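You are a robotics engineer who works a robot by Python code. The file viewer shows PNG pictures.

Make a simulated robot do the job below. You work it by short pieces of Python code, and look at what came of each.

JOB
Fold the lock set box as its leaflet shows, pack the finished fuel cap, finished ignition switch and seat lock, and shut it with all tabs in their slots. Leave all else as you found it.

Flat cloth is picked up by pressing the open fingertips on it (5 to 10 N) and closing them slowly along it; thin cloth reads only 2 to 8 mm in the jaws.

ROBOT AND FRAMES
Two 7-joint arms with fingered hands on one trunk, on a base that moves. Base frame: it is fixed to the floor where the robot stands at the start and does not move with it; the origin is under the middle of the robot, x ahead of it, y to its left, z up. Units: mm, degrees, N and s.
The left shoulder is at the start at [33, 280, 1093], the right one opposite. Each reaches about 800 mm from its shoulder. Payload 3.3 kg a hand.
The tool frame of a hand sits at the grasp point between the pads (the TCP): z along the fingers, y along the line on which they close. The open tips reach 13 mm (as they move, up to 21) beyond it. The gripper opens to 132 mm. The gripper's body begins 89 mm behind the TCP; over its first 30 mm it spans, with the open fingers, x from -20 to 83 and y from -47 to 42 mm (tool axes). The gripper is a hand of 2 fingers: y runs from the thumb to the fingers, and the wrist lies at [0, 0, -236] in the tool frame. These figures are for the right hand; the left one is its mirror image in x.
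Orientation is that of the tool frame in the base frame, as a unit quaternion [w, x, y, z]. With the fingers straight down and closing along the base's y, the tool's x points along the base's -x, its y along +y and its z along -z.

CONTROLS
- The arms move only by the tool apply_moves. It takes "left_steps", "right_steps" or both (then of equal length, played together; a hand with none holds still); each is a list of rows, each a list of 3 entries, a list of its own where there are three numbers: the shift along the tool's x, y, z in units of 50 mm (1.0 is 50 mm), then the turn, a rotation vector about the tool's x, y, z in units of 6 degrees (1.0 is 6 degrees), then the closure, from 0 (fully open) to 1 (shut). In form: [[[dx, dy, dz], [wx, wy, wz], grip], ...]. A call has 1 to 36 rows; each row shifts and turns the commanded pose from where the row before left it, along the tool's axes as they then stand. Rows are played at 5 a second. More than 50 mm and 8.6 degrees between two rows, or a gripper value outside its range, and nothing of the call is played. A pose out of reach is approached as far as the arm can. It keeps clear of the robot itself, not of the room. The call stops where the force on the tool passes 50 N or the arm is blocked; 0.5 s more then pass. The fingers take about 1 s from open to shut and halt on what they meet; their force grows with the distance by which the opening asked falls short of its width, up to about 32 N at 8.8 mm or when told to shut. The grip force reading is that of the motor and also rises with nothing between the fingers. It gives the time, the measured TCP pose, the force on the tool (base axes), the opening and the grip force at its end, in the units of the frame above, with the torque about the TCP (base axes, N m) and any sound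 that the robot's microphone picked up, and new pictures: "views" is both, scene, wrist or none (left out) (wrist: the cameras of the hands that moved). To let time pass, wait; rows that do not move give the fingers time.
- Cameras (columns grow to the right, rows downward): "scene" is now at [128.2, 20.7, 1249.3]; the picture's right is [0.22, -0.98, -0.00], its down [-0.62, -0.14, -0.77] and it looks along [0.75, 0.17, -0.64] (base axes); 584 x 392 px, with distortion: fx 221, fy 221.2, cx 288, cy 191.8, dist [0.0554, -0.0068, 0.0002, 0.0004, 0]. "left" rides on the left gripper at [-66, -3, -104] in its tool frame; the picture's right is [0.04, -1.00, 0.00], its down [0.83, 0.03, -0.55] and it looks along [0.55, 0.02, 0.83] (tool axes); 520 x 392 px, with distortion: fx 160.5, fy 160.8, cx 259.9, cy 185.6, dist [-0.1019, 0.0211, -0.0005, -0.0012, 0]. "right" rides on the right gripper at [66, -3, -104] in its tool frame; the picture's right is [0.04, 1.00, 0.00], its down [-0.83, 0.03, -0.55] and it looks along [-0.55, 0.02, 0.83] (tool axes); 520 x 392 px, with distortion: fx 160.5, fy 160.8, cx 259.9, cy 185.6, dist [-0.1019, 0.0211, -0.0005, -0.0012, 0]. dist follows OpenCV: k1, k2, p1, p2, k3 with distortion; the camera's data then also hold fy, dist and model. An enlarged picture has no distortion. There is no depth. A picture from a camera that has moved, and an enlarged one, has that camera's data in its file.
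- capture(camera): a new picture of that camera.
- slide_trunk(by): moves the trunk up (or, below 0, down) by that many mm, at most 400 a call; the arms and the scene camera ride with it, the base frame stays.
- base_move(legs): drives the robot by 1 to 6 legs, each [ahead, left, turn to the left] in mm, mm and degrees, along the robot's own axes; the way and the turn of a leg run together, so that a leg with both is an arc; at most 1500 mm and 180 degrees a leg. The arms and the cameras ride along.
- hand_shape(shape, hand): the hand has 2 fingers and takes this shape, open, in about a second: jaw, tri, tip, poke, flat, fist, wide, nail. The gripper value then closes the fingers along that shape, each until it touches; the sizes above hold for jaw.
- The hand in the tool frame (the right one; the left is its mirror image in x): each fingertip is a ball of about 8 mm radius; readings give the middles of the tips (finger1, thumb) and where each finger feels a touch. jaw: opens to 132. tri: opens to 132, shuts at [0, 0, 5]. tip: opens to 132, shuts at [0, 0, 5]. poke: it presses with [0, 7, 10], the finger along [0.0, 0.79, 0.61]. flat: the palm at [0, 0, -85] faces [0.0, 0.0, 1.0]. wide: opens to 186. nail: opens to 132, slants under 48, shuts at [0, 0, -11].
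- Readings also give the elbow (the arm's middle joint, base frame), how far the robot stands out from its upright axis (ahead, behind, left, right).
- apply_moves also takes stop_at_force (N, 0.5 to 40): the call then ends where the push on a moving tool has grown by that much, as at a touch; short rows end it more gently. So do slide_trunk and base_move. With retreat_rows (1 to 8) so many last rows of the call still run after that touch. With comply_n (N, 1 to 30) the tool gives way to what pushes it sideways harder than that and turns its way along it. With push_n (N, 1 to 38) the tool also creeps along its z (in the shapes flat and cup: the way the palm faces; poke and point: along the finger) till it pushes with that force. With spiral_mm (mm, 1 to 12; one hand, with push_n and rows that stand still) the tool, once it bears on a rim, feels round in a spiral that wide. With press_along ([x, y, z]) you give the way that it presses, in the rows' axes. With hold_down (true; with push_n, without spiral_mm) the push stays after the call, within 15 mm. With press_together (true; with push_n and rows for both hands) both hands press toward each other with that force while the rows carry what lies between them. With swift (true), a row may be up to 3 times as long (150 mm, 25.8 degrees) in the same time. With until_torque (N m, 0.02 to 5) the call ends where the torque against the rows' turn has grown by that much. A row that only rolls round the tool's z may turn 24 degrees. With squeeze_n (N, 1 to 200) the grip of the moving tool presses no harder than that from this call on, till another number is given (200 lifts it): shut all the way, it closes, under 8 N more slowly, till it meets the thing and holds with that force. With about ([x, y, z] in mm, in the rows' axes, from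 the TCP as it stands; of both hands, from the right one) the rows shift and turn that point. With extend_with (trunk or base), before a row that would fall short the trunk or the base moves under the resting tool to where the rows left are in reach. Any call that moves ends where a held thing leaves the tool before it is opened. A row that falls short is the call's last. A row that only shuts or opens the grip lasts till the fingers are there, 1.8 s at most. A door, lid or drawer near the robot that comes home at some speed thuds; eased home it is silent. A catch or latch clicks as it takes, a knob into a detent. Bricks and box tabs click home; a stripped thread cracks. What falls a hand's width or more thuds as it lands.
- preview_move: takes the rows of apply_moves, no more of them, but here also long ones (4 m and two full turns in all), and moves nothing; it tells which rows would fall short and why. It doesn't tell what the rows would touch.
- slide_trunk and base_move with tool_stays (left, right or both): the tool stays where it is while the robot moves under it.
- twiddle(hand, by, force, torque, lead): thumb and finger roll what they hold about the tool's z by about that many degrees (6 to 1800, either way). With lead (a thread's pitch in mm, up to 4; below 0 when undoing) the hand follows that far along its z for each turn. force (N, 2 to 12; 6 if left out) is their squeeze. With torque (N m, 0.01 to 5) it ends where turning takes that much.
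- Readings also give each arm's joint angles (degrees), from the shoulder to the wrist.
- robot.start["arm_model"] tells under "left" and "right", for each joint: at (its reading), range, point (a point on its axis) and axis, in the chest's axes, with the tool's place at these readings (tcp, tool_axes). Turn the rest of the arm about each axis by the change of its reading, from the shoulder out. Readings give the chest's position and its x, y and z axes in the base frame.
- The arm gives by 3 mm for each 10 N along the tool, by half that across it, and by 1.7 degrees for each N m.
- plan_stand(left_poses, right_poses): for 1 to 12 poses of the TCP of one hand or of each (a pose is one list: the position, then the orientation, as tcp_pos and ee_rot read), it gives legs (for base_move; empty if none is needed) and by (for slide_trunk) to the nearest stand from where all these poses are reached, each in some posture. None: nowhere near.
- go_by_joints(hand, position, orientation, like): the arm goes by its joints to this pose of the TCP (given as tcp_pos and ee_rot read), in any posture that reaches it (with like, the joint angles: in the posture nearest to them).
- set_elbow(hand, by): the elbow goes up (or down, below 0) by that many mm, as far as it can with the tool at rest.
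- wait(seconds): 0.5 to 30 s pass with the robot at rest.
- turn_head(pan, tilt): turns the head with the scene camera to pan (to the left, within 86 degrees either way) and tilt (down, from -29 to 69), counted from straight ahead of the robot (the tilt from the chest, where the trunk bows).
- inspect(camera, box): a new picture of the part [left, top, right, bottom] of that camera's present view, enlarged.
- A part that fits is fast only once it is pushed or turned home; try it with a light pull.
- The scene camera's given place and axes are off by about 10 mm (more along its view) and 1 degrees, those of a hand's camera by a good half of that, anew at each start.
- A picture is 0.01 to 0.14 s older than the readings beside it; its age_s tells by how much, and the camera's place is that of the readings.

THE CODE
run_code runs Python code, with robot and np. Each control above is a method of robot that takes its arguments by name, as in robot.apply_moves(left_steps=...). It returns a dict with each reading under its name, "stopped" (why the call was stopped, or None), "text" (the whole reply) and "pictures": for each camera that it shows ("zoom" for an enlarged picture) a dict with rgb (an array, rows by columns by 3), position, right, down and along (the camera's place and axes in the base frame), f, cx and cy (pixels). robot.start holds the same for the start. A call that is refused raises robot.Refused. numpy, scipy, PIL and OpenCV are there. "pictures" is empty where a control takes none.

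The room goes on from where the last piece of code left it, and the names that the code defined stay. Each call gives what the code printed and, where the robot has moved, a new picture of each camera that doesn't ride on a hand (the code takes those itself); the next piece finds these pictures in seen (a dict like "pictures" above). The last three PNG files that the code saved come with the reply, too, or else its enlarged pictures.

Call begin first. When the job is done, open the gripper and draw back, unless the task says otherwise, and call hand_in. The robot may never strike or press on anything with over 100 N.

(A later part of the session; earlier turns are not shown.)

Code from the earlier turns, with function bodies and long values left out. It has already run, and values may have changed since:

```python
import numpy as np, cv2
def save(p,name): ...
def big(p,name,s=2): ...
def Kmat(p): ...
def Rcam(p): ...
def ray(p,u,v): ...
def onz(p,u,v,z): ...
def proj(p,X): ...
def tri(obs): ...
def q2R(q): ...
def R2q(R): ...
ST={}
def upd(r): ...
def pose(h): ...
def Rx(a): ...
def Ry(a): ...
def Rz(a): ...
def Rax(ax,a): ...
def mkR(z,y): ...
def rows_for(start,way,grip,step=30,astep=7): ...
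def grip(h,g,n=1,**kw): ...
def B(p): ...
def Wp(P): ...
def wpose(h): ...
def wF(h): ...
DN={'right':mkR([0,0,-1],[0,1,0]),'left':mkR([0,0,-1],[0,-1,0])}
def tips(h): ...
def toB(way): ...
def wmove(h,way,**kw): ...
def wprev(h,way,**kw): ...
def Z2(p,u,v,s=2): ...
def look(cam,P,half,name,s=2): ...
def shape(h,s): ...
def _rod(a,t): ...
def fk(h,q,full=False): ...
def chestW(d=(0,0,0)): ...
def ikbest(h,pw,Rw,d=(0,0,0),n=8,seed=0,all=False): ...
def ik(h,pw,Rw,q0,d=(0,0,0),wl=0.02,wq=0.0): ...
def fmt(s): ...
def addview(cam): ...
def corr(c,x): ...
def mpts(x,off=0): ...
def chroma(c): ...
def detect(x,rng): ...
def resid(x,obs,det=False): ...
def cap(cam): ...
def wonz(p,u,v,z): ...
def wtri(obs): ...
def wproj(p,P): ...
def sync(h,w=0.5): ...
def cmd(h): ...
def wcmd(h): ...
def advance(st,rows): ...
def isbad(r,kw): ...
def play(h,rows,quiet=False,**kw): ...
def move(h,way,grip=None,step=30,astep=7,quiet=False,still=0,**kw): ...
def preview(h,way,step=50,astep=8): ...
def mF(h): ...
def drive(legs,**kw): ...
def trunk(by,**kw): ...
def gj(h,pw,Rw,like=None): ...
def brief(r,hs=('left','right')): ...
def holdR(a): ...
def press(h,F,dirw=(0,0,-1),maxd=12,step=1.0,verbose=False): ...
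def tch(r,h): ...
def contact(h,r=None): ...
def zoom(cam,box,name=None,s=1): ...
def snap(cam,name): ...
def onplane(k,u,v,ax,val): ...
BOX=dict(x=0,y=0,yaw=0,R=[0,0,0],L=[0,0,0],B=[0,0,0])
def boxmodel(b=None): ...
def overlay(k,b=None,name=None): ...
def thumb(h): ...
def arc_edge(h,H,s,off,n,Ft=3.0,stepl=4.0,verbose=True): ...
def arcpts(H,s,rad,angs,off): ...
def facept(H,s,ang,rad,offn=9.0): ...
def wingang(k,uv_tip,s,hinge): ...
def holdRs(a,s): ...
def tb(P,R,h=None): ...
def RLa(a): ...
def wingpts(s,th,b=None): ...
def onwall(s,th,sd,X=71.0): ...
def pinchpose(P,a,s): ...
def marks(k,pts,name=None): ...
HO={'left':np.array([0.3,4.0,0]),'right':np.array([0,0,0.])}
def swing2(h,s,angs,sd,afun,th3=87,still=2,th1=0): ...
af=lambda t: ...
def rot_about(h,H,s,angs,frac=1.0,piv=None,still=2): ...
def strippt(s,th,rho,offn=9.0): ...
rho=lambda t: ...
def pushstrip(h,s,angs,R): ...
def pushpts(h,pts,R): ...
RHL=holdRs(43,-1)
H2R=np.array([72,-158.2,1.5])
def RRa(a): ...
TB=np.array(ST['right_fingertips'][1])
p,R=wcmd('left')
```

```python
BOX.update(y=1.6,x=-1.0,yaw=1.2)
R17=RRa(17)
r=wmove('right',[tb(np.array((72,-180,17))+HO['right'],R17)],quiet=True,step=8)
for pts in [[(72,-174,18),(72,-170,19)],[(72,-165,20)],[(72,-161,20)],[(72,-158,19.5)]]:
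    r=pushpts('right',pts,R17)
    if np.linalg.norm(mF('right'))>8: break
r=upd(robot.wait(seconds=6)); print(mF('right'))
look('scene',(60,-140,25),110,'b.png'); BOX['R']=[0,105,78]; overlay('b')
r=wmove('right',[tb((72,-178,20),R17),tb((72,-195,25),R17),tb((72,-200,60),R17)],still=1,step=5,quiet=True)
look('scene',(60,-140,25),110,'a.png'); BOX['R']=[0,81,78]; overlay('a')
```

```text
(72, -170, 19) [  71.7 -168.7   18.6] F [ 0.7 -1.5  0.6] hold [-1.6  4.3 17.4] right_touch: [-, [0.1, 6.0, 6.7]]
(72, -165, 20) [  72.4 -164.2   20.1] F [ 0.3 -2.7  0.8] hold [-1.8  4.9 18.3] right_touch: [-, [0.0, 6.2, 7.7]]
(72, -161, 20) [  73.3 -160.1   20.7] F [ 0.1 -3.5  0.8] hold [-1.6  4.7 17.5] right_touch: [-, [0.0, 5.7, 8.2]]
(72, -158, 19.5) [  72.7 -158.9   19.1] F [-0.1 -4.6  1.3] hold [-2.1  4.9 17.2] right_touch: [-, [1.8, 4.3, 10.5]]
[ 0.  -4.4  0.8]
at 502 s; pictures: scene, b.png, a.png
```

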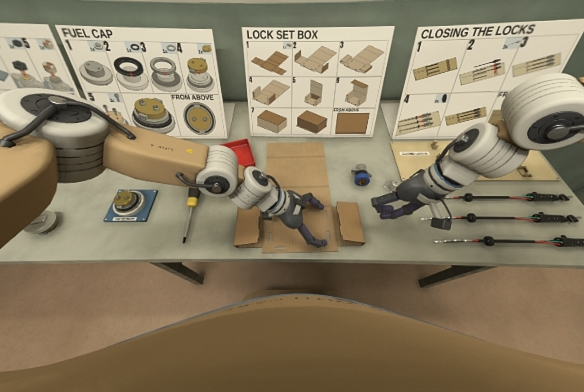

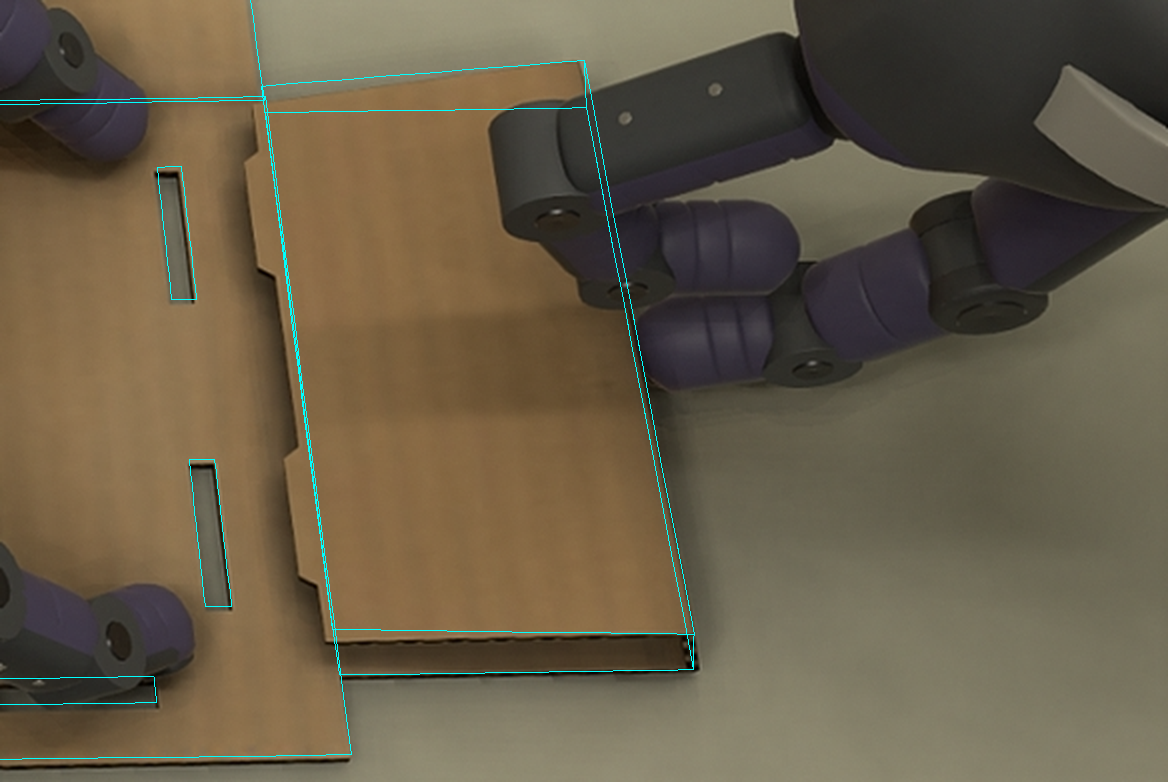

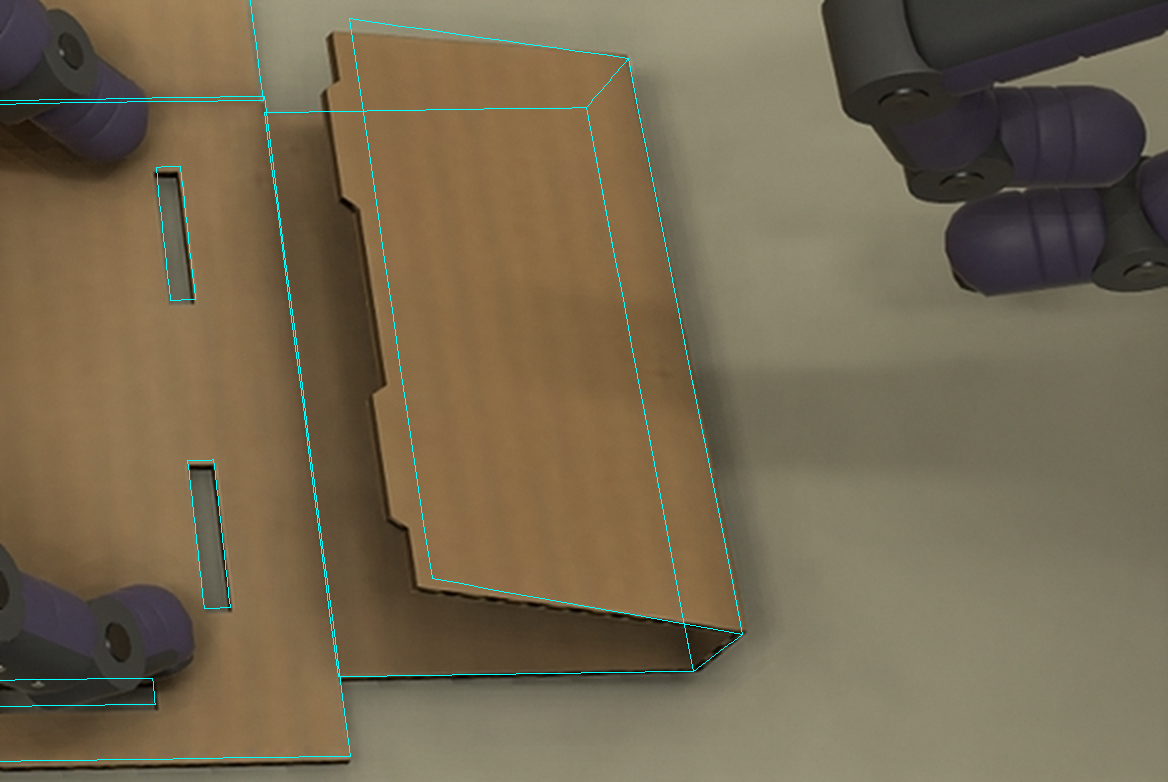

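```python
BOX['R']=[0,84,80]
RHL2=holdRs(22,-1)
print(fmt(ik('left',(70,-5,16),RHL2,ST['left_joint angles'])))
p,R=wcmd('left')
r=wmove('left',[(p+[0,3,14],R),((70,-40,35),holdRs(30,-1)),((70,-5,30),RHL2),((70,-5,19.5),RHL2)],quiet=True,step=10,still=1)
r=press('left',19,step=1.5)
R12=RRa(14)
r=wmove('right',[tb((72,-185,30),R12),tb((72,-178,11),R12)],quiet=True,step=8,still=1)
for y in [-168,-165.5,-164,-162.5,-161]:
    r=pushpts('right',[(72,y,10.5)],R12)
    if abs(mF('right')[1])>4.5: break
look('scene',(60,-130,25),130,'a.png'); overlay('a')
```

```text
([79, 4, -106, 90, -51, -9, -10], 27, [48, 298, 363])
L t 509.7 W [72.2 -7.2 17.4] z [-0.0, -0.38, -0.93] y [-1.0, -0.01, 0.01] F [ 0.7  2.7 18.2] w 84.7 gf 0.1 J [88, 1, -119, 92, -38, -4, -1] tips [21.7 -9.5 13.8] [122.9  -8.6  12.7]
   > left_touch: [[-4.3, 53.2, 13.8], [-4.8, -56.2, 13.4]]
(72, -168, 10.5) [  71.9 -166.1   10. ] F [-0.1 -0.2 -0.3] hold [ 0.5  2.  19.2] 
(72, -165.5, 10.5) [  73.2 -163.3   10.2] F [-0.2 -0.8 -0.3] hold [-0.1  2.8 18.4] right_touch: [-, [0.4, 7.2, 5.0]]
(72, -164, 10.5) [  72.2 -163.4   10.8] F [-0.7 -1.5  0. ] hold [-0.4  2.5 18.6] right_touch: [-, [-0.2, 5.5, 6.5]]
(72, -162.5, 10.5) [  71.9 -161.7   10.3] F [-0.5 -3.   0.3] hold [-0.7  3.  18.8] right_touch: [-, [0.3, 6.2, 6.7]]
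(72, -161, 10.5) [  73.  -161.1   12.1] F [ 0.  -4.   0.8] hold [ 0.2  3.  19. ] right_touch: [-, [-0.9, 5.4, 6.4]]
at 517 s; pictures: scene, a.png
```

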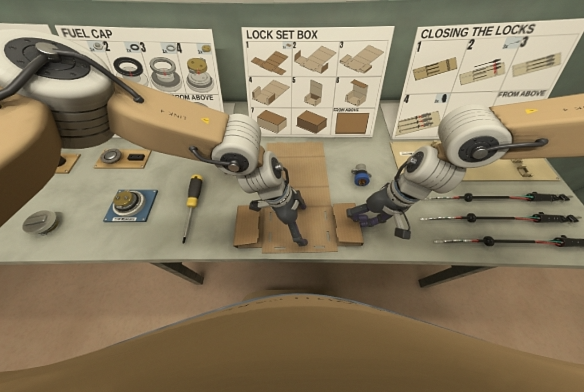

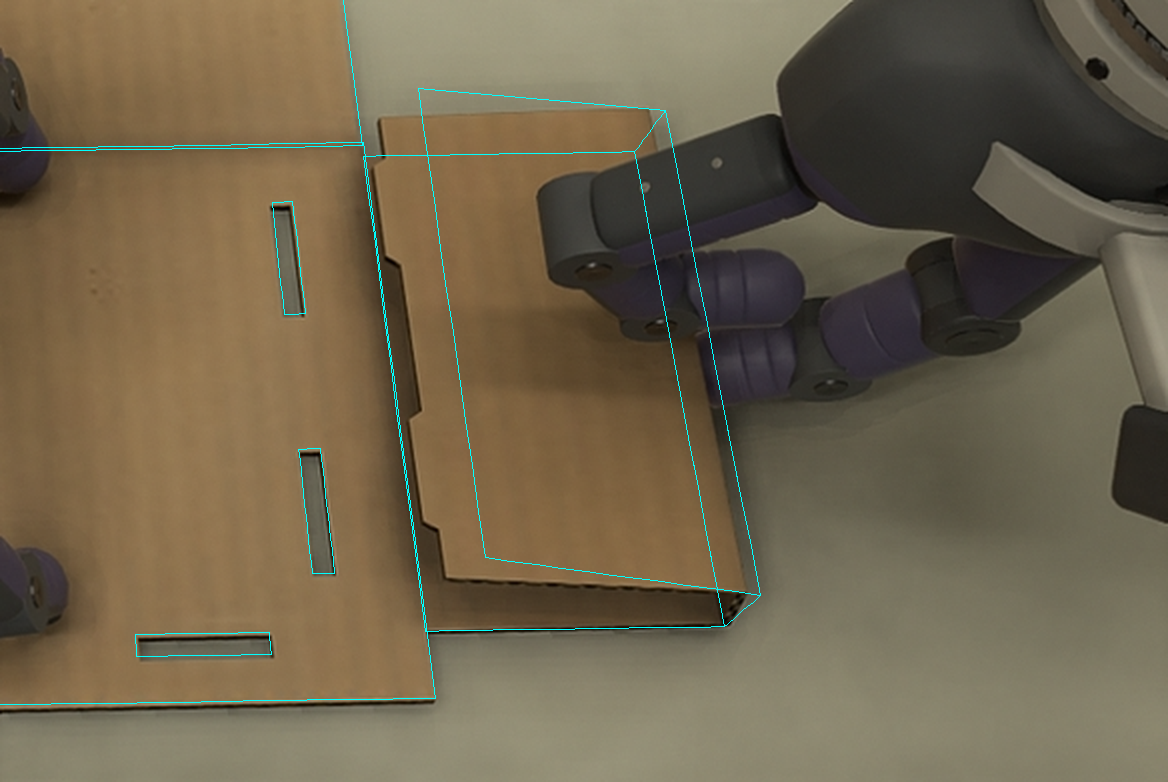

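```python
H1R=np.array([72,-93.9,1.5])
def arcpush(h,H,s,rad,angs,R):
    pts=[H+np.array([0,s*rad*np.cos(np.radians(a)),rad*np.sin(np.radians(a))])+HO[h] for a in angs]
    r=wmove(h,[tb(P,R) for P in pts],still=2,quiet=True,step=10); o='left' if h=='right' else 'right'
    print(angs[-1],thumb(h),'F',mF(h),'hold',mF(o),tch(r,h)); return r
for angs in [[10,13,16,19,22],[25,28,31,34,37],[40,43,46,49,52]]:
    r=arcpush('right',H1R,-1,67.3,angs,R12)
    if np.linalg.norm(mF('right'))<0.7 or np.linalg.norm(mF('right'))>11: break
r=upd(robot.wait(seconds=3))
look('scene',(60,-110,35),130,'a.png'); BOX['R']=[48,90,80]; overlay('a')
```

```text
22 [  72.5 -155.8   26. ] F [ 0.6 -5.5  0.5] hold [-0.1  3.3 19.2] right_touch: [-, [0.9, 4.1, 10.6]]
37 [  73.1 -149.4   42.4] F [ 0.5 -7.   2.2] hold [-0.9  3.1 18.1] right_touch: [-, [3.4, 2.5, 13.1]]
52 [  72.6 -135.    59.1] F [-2.3 -8.1  8.9] hold [ 0.   2.6 18.3] right_touch: [-, [3.1, 4.6, 12.5]]
at 525 s; pictures: scene, a.png
```

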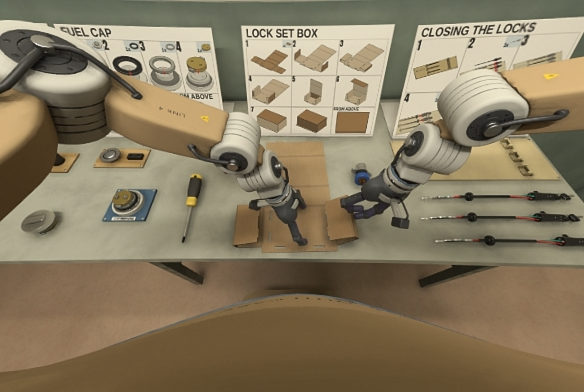

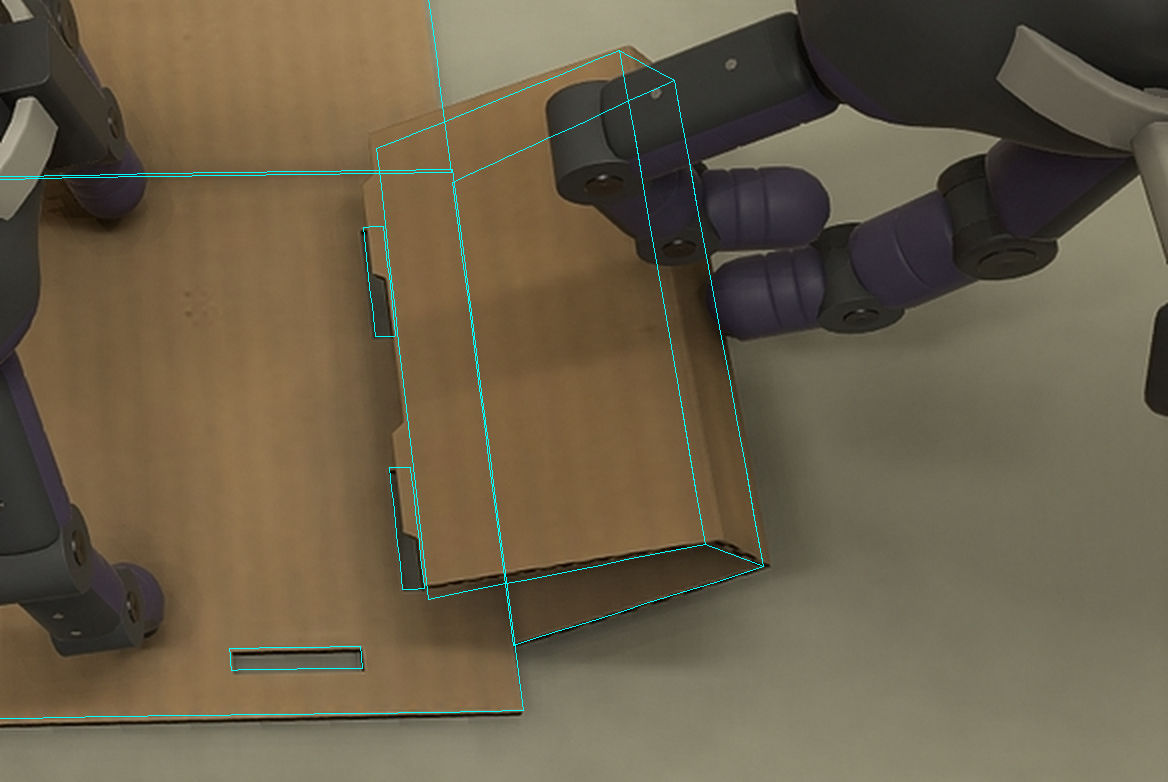

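```python
r=wmove('right',[tb((72,-143,62),R12),tb((72,-175,58),RRa(22)),tb((72,-178,14),RRa(30))],still=1,step=8,quiet=True)
look('scene',(60,-110,35),130,'b.png'); BOX['R']=[24,85,80]; overlay('b')
def pushface(h,H,s,angs,rad,tilt,offn=8.5):
    Rf=RRa if h=='right' else RLa
    r=wmove(h,[tb(facept(H,s,a,rad,offn)+HO[h],Rf(tilt(a))) for a in angs],still=2,quiet=True,step=8); o='left' if h=='right' else 'right'
    print(angs[-1],thumb(h),'F',mF(h),'hold',mF(o),tch(r,h)); 
    for l in r['text'].split('\n'):
        if 'sound' in l or 'click' in l or 'heard' in l: print('  >>',l)
    return r
tl=lambda a: np.interp(a,[30,80],[30,42])
for angs in [[22,26,30,35,40,45],[50,55,60,65,70],[74,78,82]]:
    r=pushface('right',H1R,-1,angs,46,tl)
    if np.linalg.norm(mF('right'))>7: break
look('scene',(60,-90,35),130,'a.png'); BOX['R']=[82,85,80]; overlay('a')
```

```text
45 [  73.9 -129.7   28.9] F [ 0.4 -0.3 -1. ] hold [ 0.1  2.6 18.2] right_touch: [-, [-0.2, 4.9, 4.6]]
70 [  72.7 -116.    43.8] F [-0.  -1.2 -1.2] hold [-1.5  3.2 18.9] right_touch: [-, [-0.3, 7.3, 8.5]]
82 [  70.8 -108.7   47.9] F [-0.2 -1.3 -1. ] hold [-1.9  2.4 18.1] right_touch: [-, [1.6, 6.0, 9.0]]
at 535 s; pictures: scene, b.png, a.png
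```

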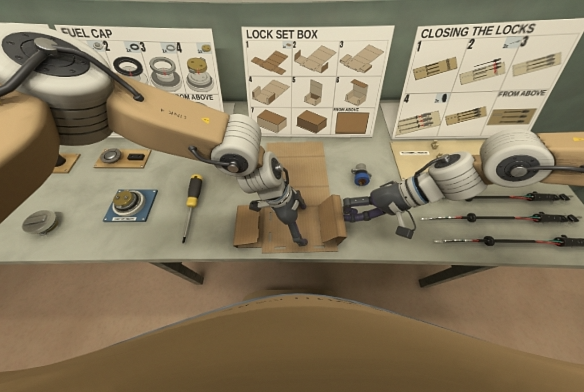

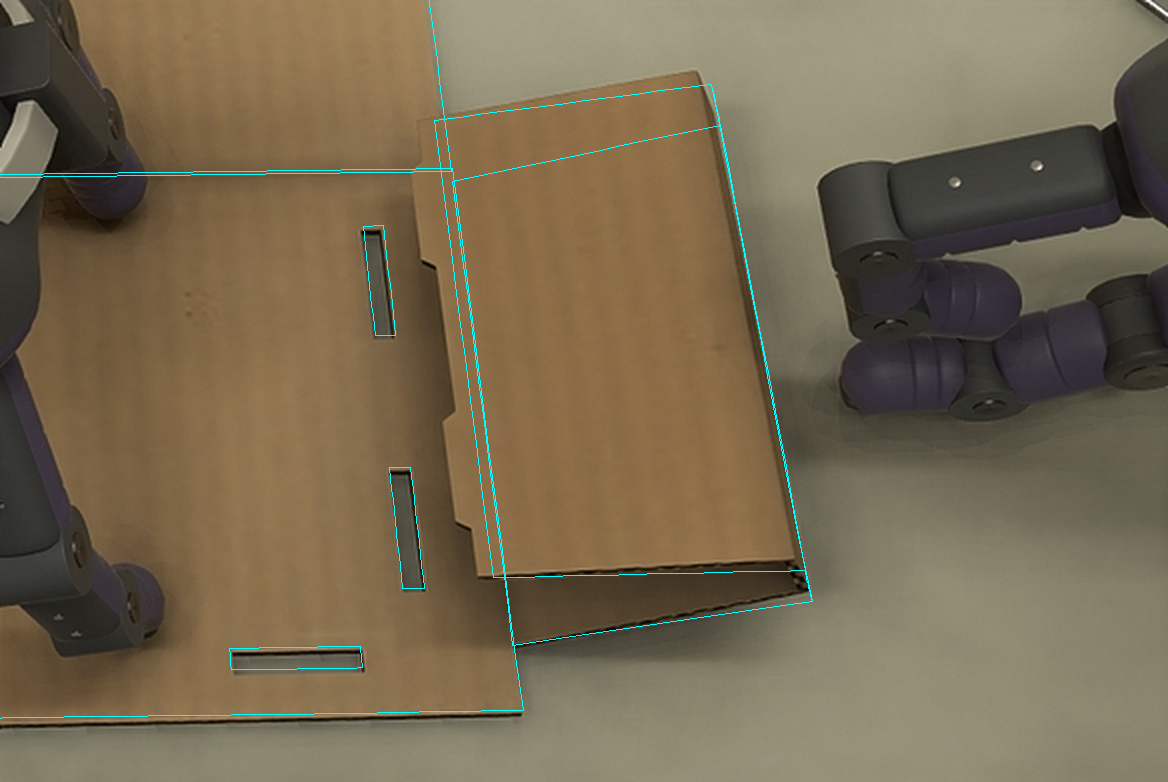

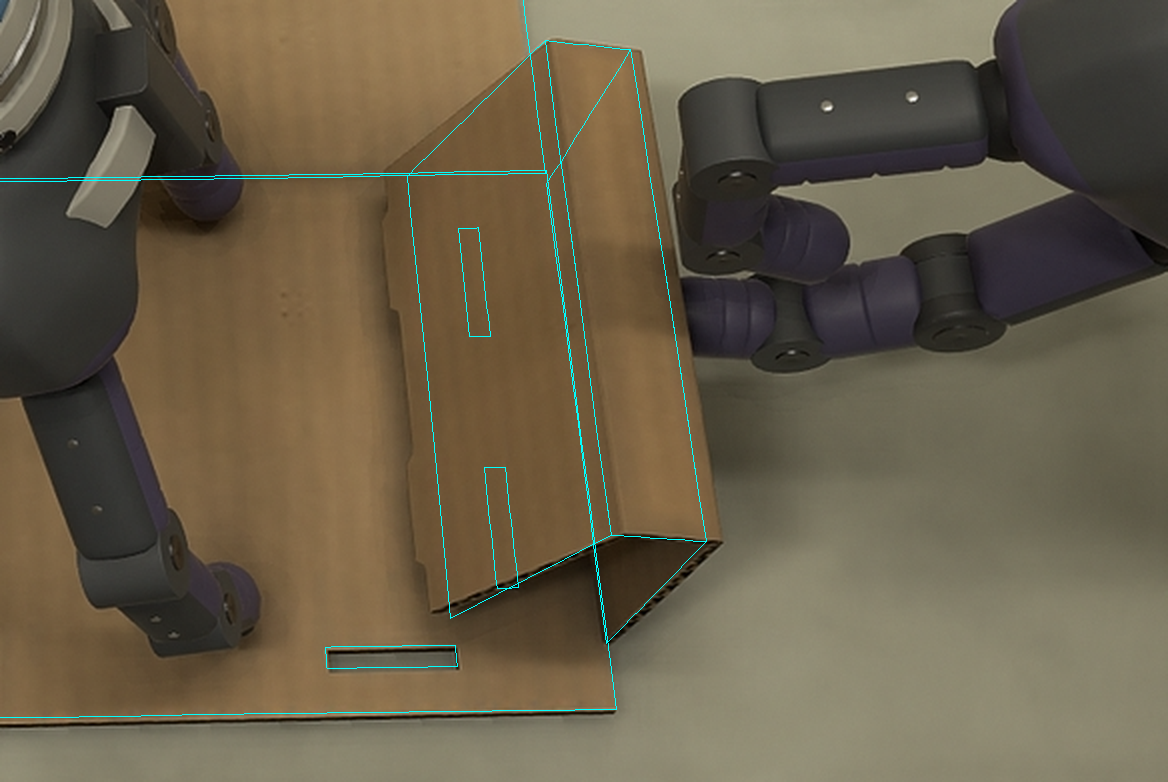

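```python
for angs in [[86,90,93],[96,99]]:
    r=pushface('right',H1R,-1,angs,46,tl)
    if np.linalg.norm(mF('right'))>4: break
r=upd(robot.wait(seconds=6)); print(mF('right'))
look('scene',(60,-80,35),110,'b.png'); BOX['R']=[96,84,76]; overlay('b')
r=pushface('right',H1R,-1,[90,82,74,66,60],46,lambda a:42)
r=wmove('right',[tb((72,-160,55),RRa(38)),tb((72,-170,120),RRa(20))],quiet=True,still=1)
r=shape('right','jaw'); r=grip('right',0.45,quiet=True,squeeze_n=200)
look('scene',(60,-90,35),110,'a.png'); BOX['R']=[72,84,76]; overlay('a')
```

```text
93 [ 74.1 -98.6  48. ] F [-0.1 -1.6 -0.5] hold [-0.7  2.1 19.2] right_touch: [-, [4.7, 3.6, 14.0]]
99 [ 74.  -96.   50.2] F [ 1.1 -2.7  0.3] hold [-1.3  2.6 18.8] right_touch: [-, [4.8, 2.6, 15.6]]
[ 0.3 -1.7  0. ]
60 [  72.7 -123.5   38.2] F [-0.  -0.2  0.1] hold [-0.1  1.9 18.3]
at 549 s; pictures: scene, b.png, a.png
```

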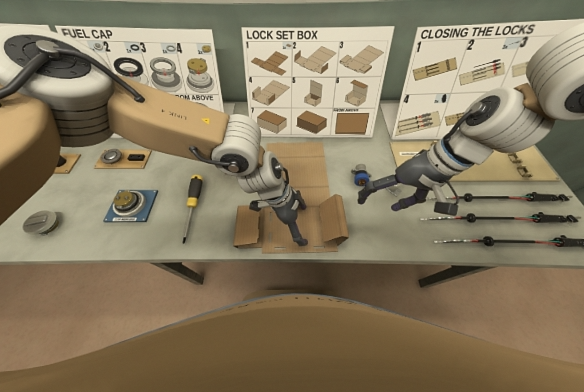

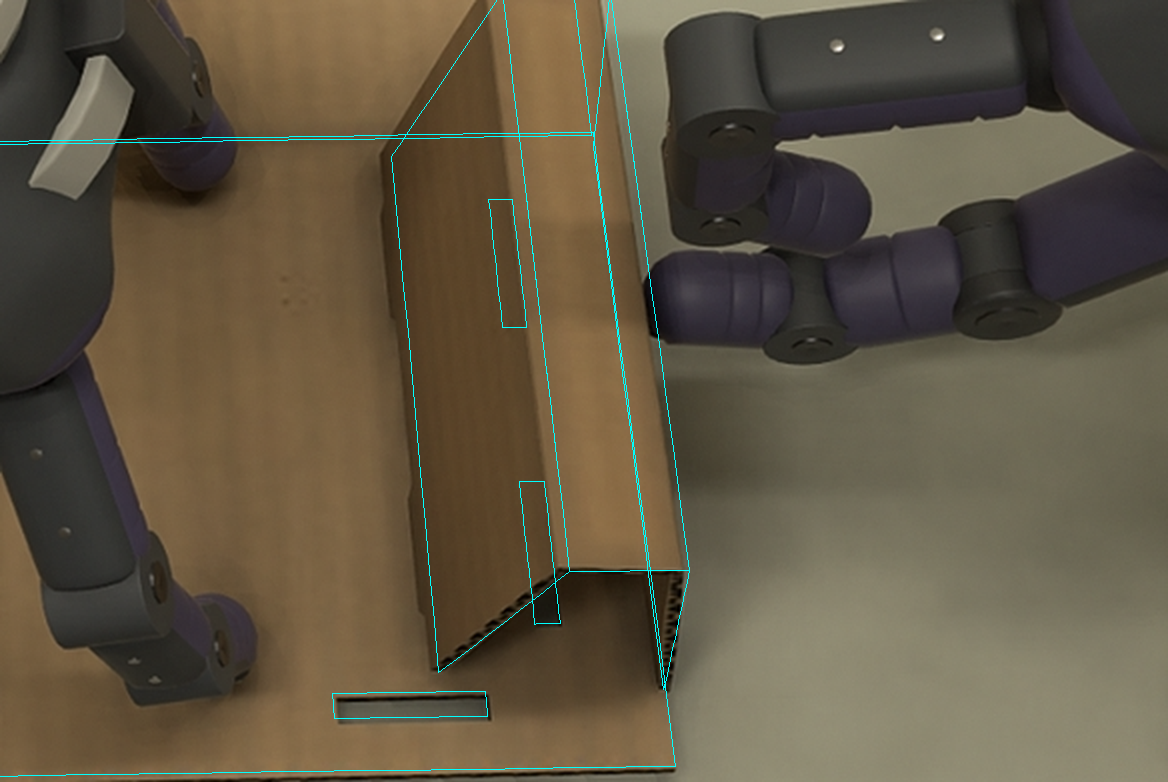

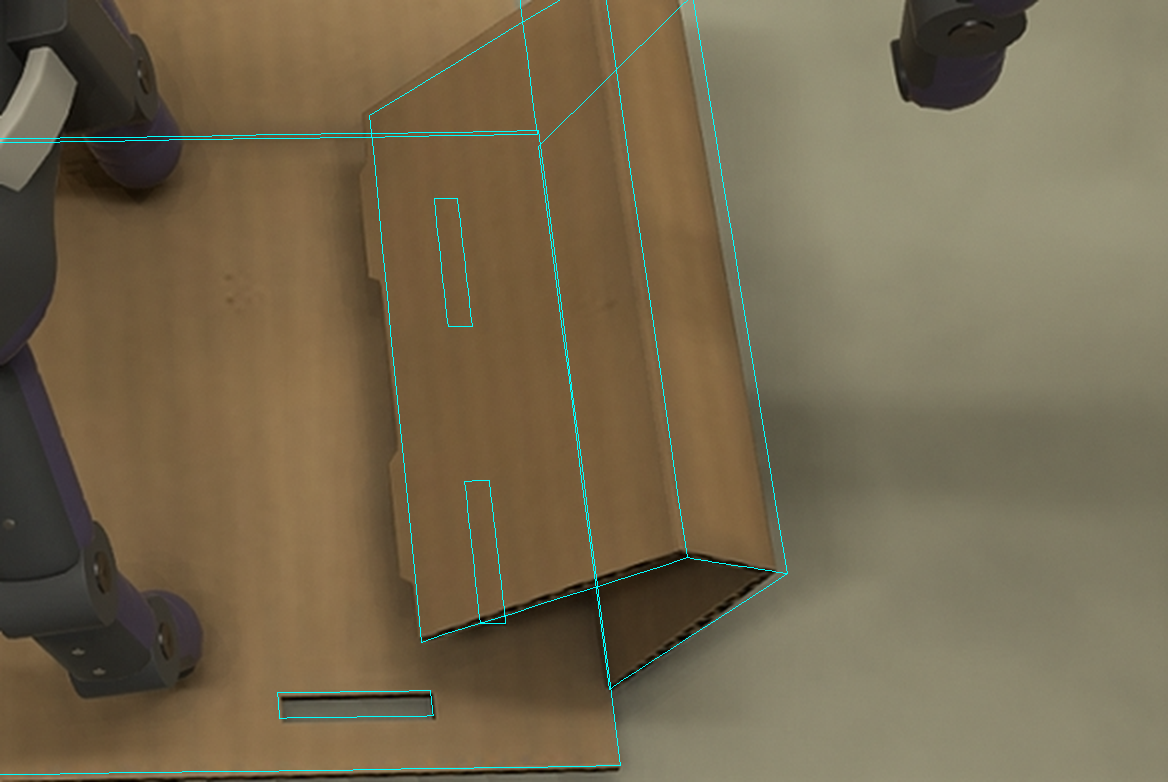

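```python
BOX['R']=[74,84,76]
RJ=Rz(1.2)@Rx(5)@DN['right']
r=wmove('right',[((71,-100,110),RJ),((71,-85,80),RJ),((71,-83.5,38),RJ)],still=2,step=12)
def gstep(h,g,**kw):
    r=grip(h,g,n=3,quiet=True,**kw); o='left' if h=='right' else 'right'
    print(g,'w',r[h+'_width'],'gf',r[h+'_grip_force'],*tips(h),'F',mF(h),'hold',mF(o),tch(r,h))
    for l in r['text'].split('\n'):
        if 'sound' in l or 'click' in l or 'heard' in l: print('  >>',l)
    return r
for g in [0.6,0.68,0.74,0.78]:
    r=gstep('right',g)
look('scene',(40,-80,25),90,'a.png'); BOX['R']=[88,90,85]; overlay('a'); look('right',(30,-80,20),60,'b.png')
```

```text
R t 552.5 W [ 73.1 -84.5  38.8] z [-0.01, 0.09, -1.0] y [-0.02, 1.0, 0.09] F [ 0.2  0.  -0.4] w 73.2 gf 0.1 J [91, 12, -113, 105, -63, -6, 90] tips [ 71.5 -40.4  38.2] [  74.  -128.7   29.7]
   > left_touch: [[-4.6, 51.9, 14.2], [-4.5, -56.2, 13.0]]
0.6 w 52.6 gf 0.0 [ 72.  -50.1  36.8] [  73.2 -118.6   31. ] F [-0.1 -0.1  0.2] hold [ 0.3 -0.  18.1] 
0.68 w 41.9 gf 0.1 [ 71.7 -55.6  37. ] [  73.  -112.9   31.9] F [0.2 0.3 0.2] hold [ 1.  -0.1 18.2] 
0.74 w 33.8 gf 0.1 [ 72.5 -59.1  36.5] [  73.7 -109.8   32.3] F [-0.2 -0.3 -0.2] hold [ 0.4 -0.1 18. ] 
0.78 w 29.6 gf 0.0 [ 72.5 -61.6  36.9] [  72.7 -108.2   31.9] F [-0.1 -0.2 -0. ] hold [ 0.8  0.  18.2]
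at 558 s; pictures: scene, a.png, b.png
```

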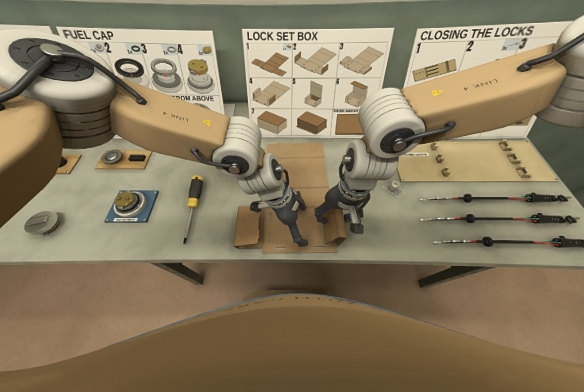

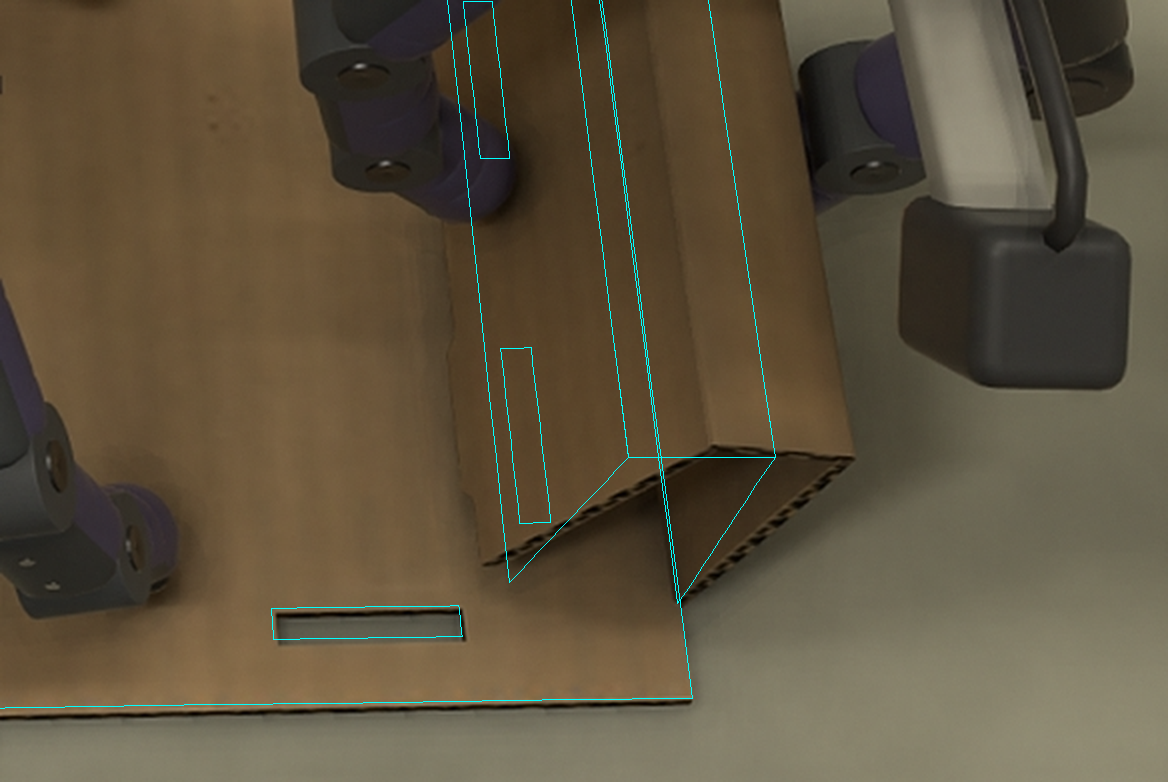

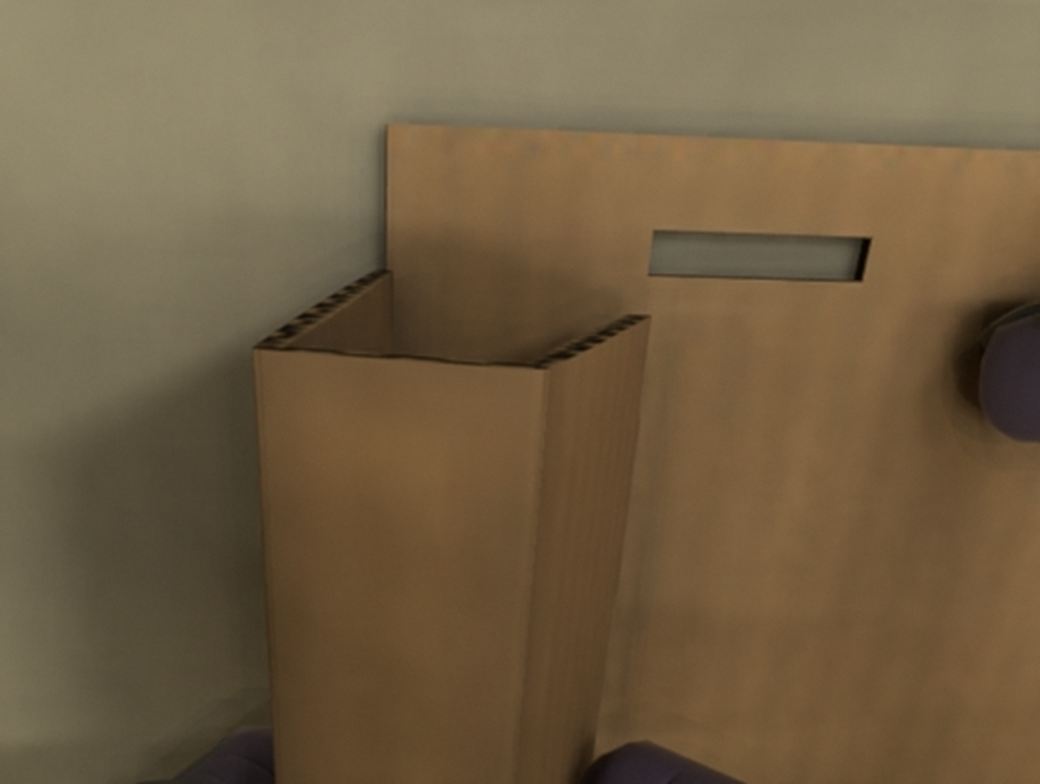

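```python
r=wmove('right',[((71,-81,37),RJ)],still=2,step=2,quiet=True)
for g in [0.82,0.85]:
    r=gstep('right',g)
look('scene',(40,-80,25),90,'a.png'); BOX['R']=[88,90,85]; overlay('a'); look('right',(30,-80,20),60,'b.png'); look('left',(71,-75,10),70,'c.png')
```

```text
0.82 w 21.9 gf 2.0 [ 69.5 -63.4  34.7] [ 71.5 -99.9  32.8] F [-0.  -1.4  0.1] hold [ 1.1  0.4 18.7] right_touch: [[0.3, 10.4, 3.5], [-0.4, -11.8, 5.1]]
0.85 w 21.0 gf 5.9 [ 70.1 -64.8  36.6] [ 70.9 -98.5  32.9] F [ 0.  -1.  -0.1] hold [ 0.9  0.1 17.6] right_touch: [[0.3, 10.3, 3.7], [-0.5, -12.1, 4.6]]
  >> heard: click, click
at 561 s; pictures: scene, a.png, b.png, c.png
```

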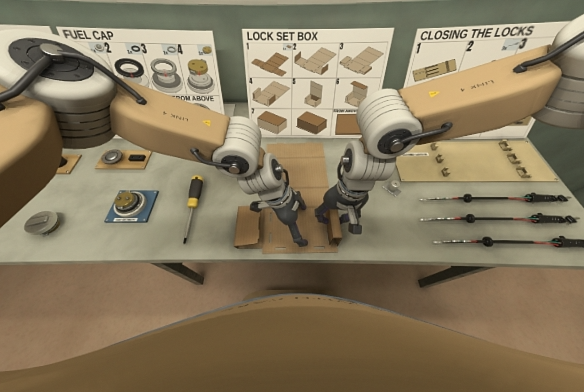

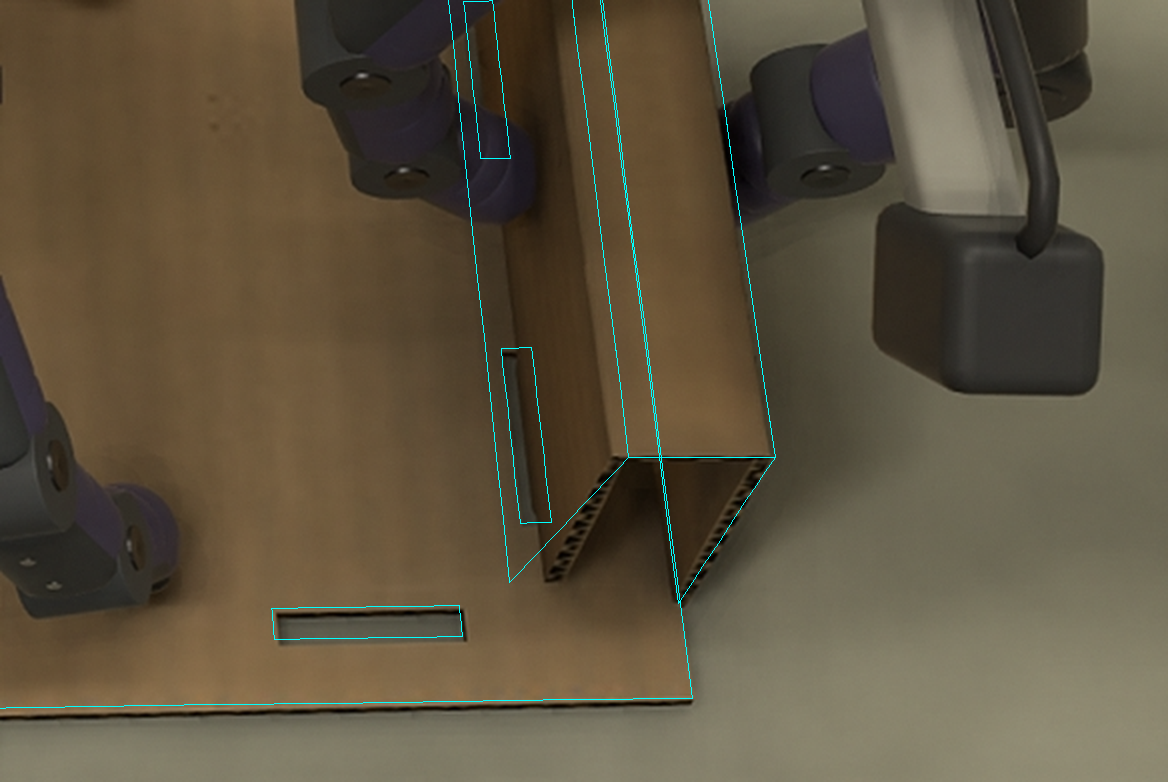

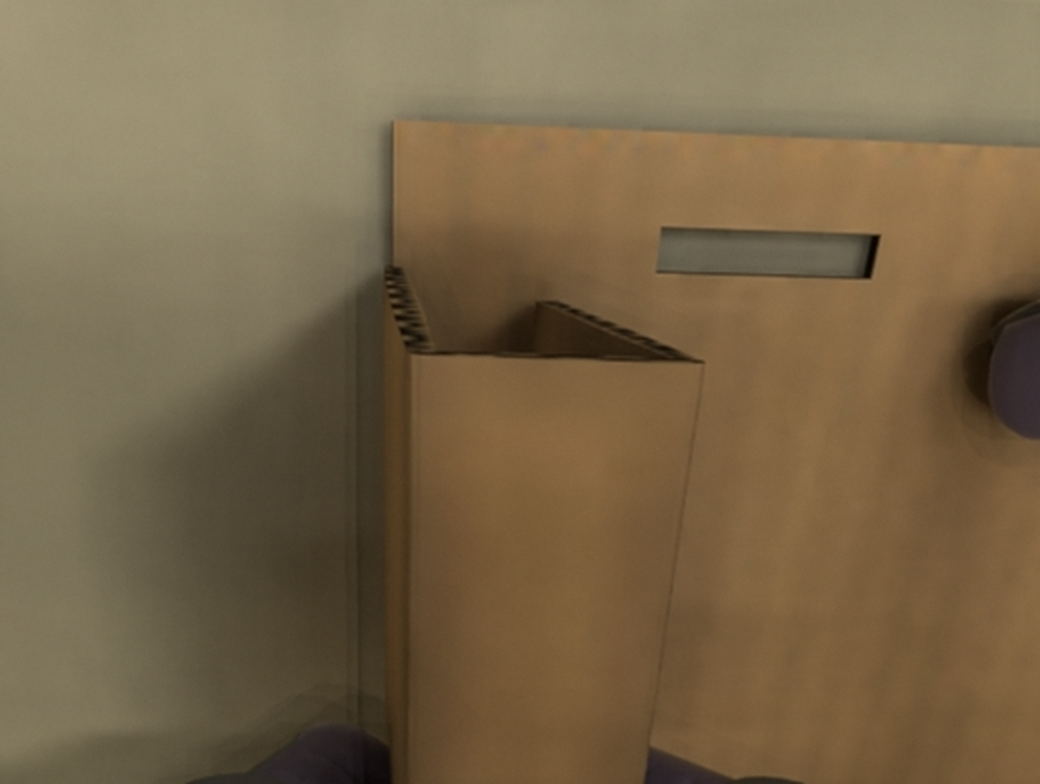

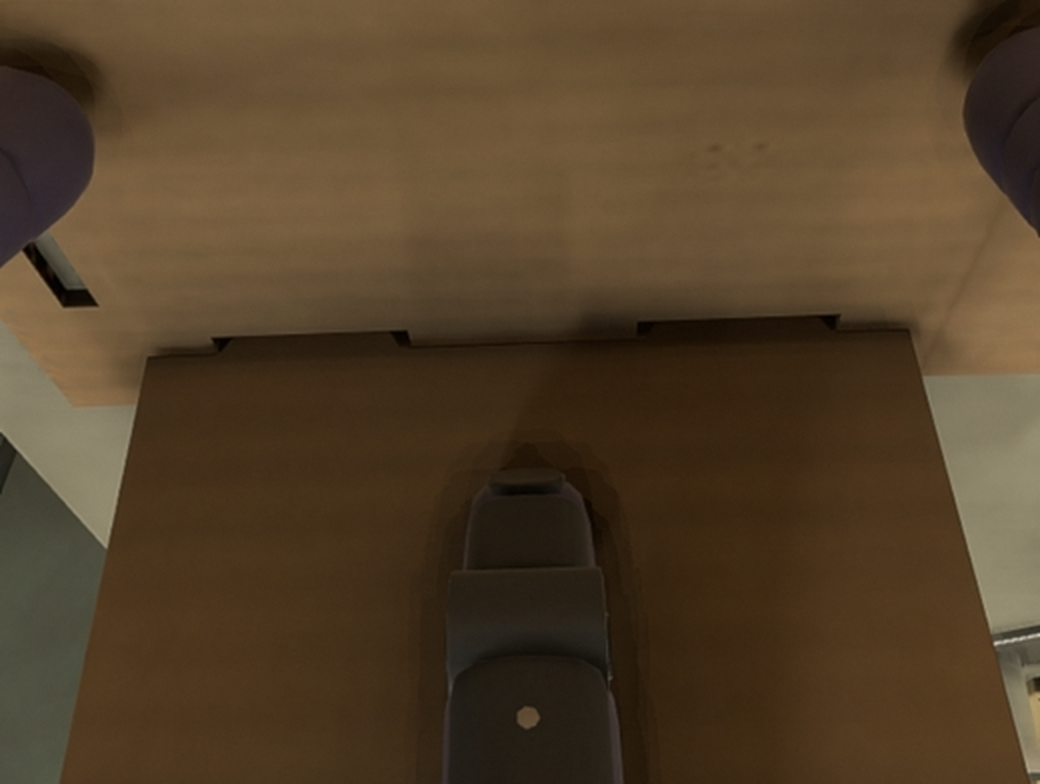

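```python
r=upd(robot.wait(seconds=2))
r=gstep('right',0.78); r=gstep('right',0.6)
r=wmove('right',[((71,-83,100),RJ),((60,-150,150),RRa(20))],still=1,quiet=True)
look('scene',(50,-70,30),100,'a.png'); BOX['R']=[90,90,90]; overlay('a'); look('left',(71,-75,10),70,'c.png')
```

```text
0.78 w 28.3 gf 0.0 [ 70.  -58.   35.3] [  71.3 -102.5   31.1] F [-0.2 -0.3  0.3] hold [ 0.8  0.  18.2] 
0.6 w 51.8 gf 0.0 [ 70.1 -46.1  35.4] [  71.6 -115.5   30.9] F [ 0.1  0.1 -0.1] hold [ 0.9  0.  18. ]
at 568 s; pictures: scene, a.png, c.png
```

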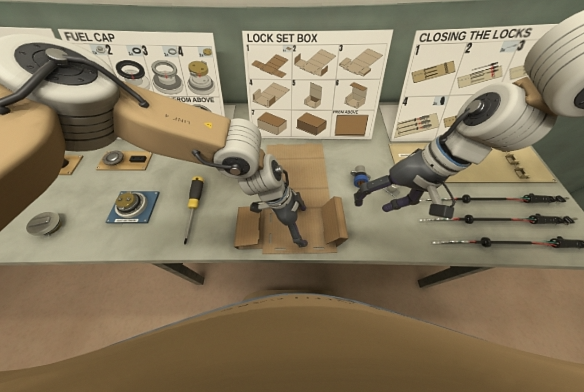

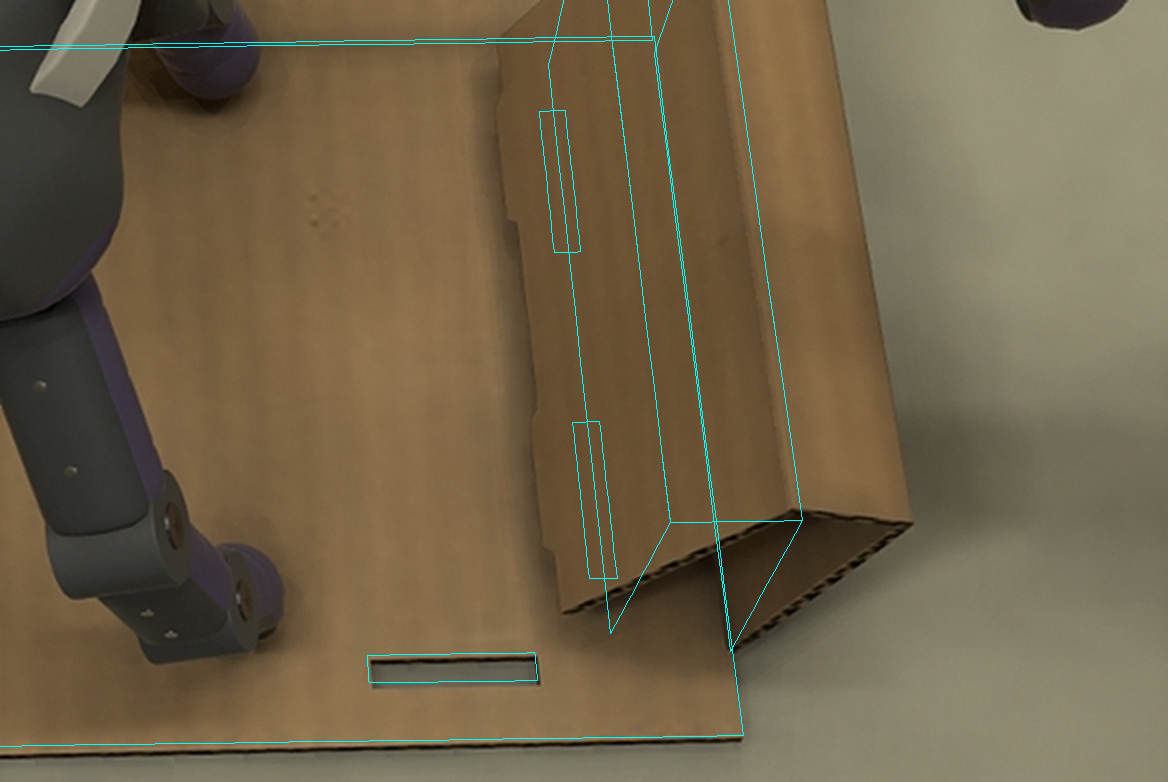

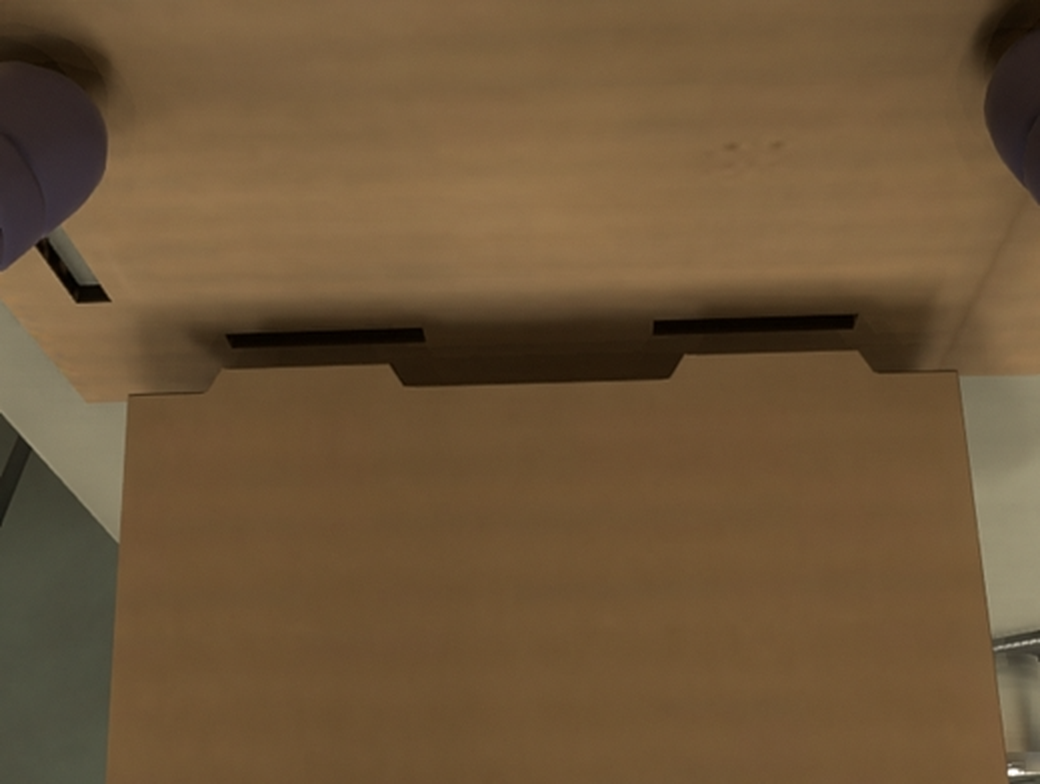

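```python
RJ=Rz(1.2)@DN['right']
r=wmove('right',[((71,-100,120),RJ),((71,-88,80),RJ),((71,-85,44),RJ)],still=1,step=12,quiet=True)
r=gstep('right',0.74)
r=wmove('right',[((71,-81.5,44),RJ)],still=1,step=2,quiet=True)
for g in [0.80,0.83,0.86]:
    r=gstep('right',g)
look('left',(71,-75,10),70,'c.png')
def lean(h,s,Yc,z0,angs,R,dz=0):
    r=wmove(h,[((71,Yc-s*(z0-6.5)*np.sin(np.radians(a)),6.5+(z0-6.5)*np.cos(np.radians(a))+dz),R) for a in angs],still=2,quiet=True,step=5); o='left' if h=='right' else 'right'
    print(angs[-1],'w',r[h+'_width'],'gf',r[h+'_grip_force'],*tips(h),'F',mF(h),'hold',mF(o),tch(r,h))
    for l in r['text'].split('\n'):
        if 'heard' in l: print('  >>',l)
    return r
r=lean('right',-1,-81.5,44,[3,6,9,12],RJ,-0.5)
look('scene',(40,-70,25),90,'a.png'); BOX['R']=[102,78,102]; overlay('a'); look('left',(71,-75,10),70,'b.png')
```

```text
0.74 w 34.5 gf 0.0 [ 70.8 -59.   40.6] [  72.1 -110.9   40. ] F [-0.1 -0.2 -0.1] hold [ 1.4 -1.1 15.9] right_touch: [-, [0.4, -17.9, 1.8]]
0.8 w 23.6 gf 1.5 [ 71.4 -63.9  40.1] [  71.8 -102.1   41.3] F [ 0.  -0.6  0.3] hold [ 1.6 -0.6 16.3] right_touch: [[0.3, 11.5, 4.8], [0.1, -11.7, 3.9]]
0.83 w 21.5 gf 1.1 [ 71.3 -63.9  40. ] [  72.2 -101.6   39.3] F [-0.3 -0.9  0.3] hold [ 1.4 -0.9 16.2] right_touch: [[-0.3, 11.4, 4.4], [0.2, -11.7, 4.7]]
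0.86 w 20.1 gf 5.3 [ 71.3 -67.4  40.2] [  71.3 -100.6   41.3] F [-0.1 -0.8  0.6] hold [ 1.3 -0.9 15.9] right_touch: [[-0.1, 10.6, 5.9], [-0.2, -12.2, 4.3]]
  >> heard: click, click
12 w 20.5 gf 8.6 [ 71.7 -62.3  39.5] [ 71.5 -95.3  39.6] F [ 1.  -5.3  3.3] hold [ 1.5 -0.1 16.5] right_touch: [[0.2, 10.0, 4.2], [0.2, -12.6, 4.9]]
at 578 s; pictures: scene, c.png, a.png, b.png
```

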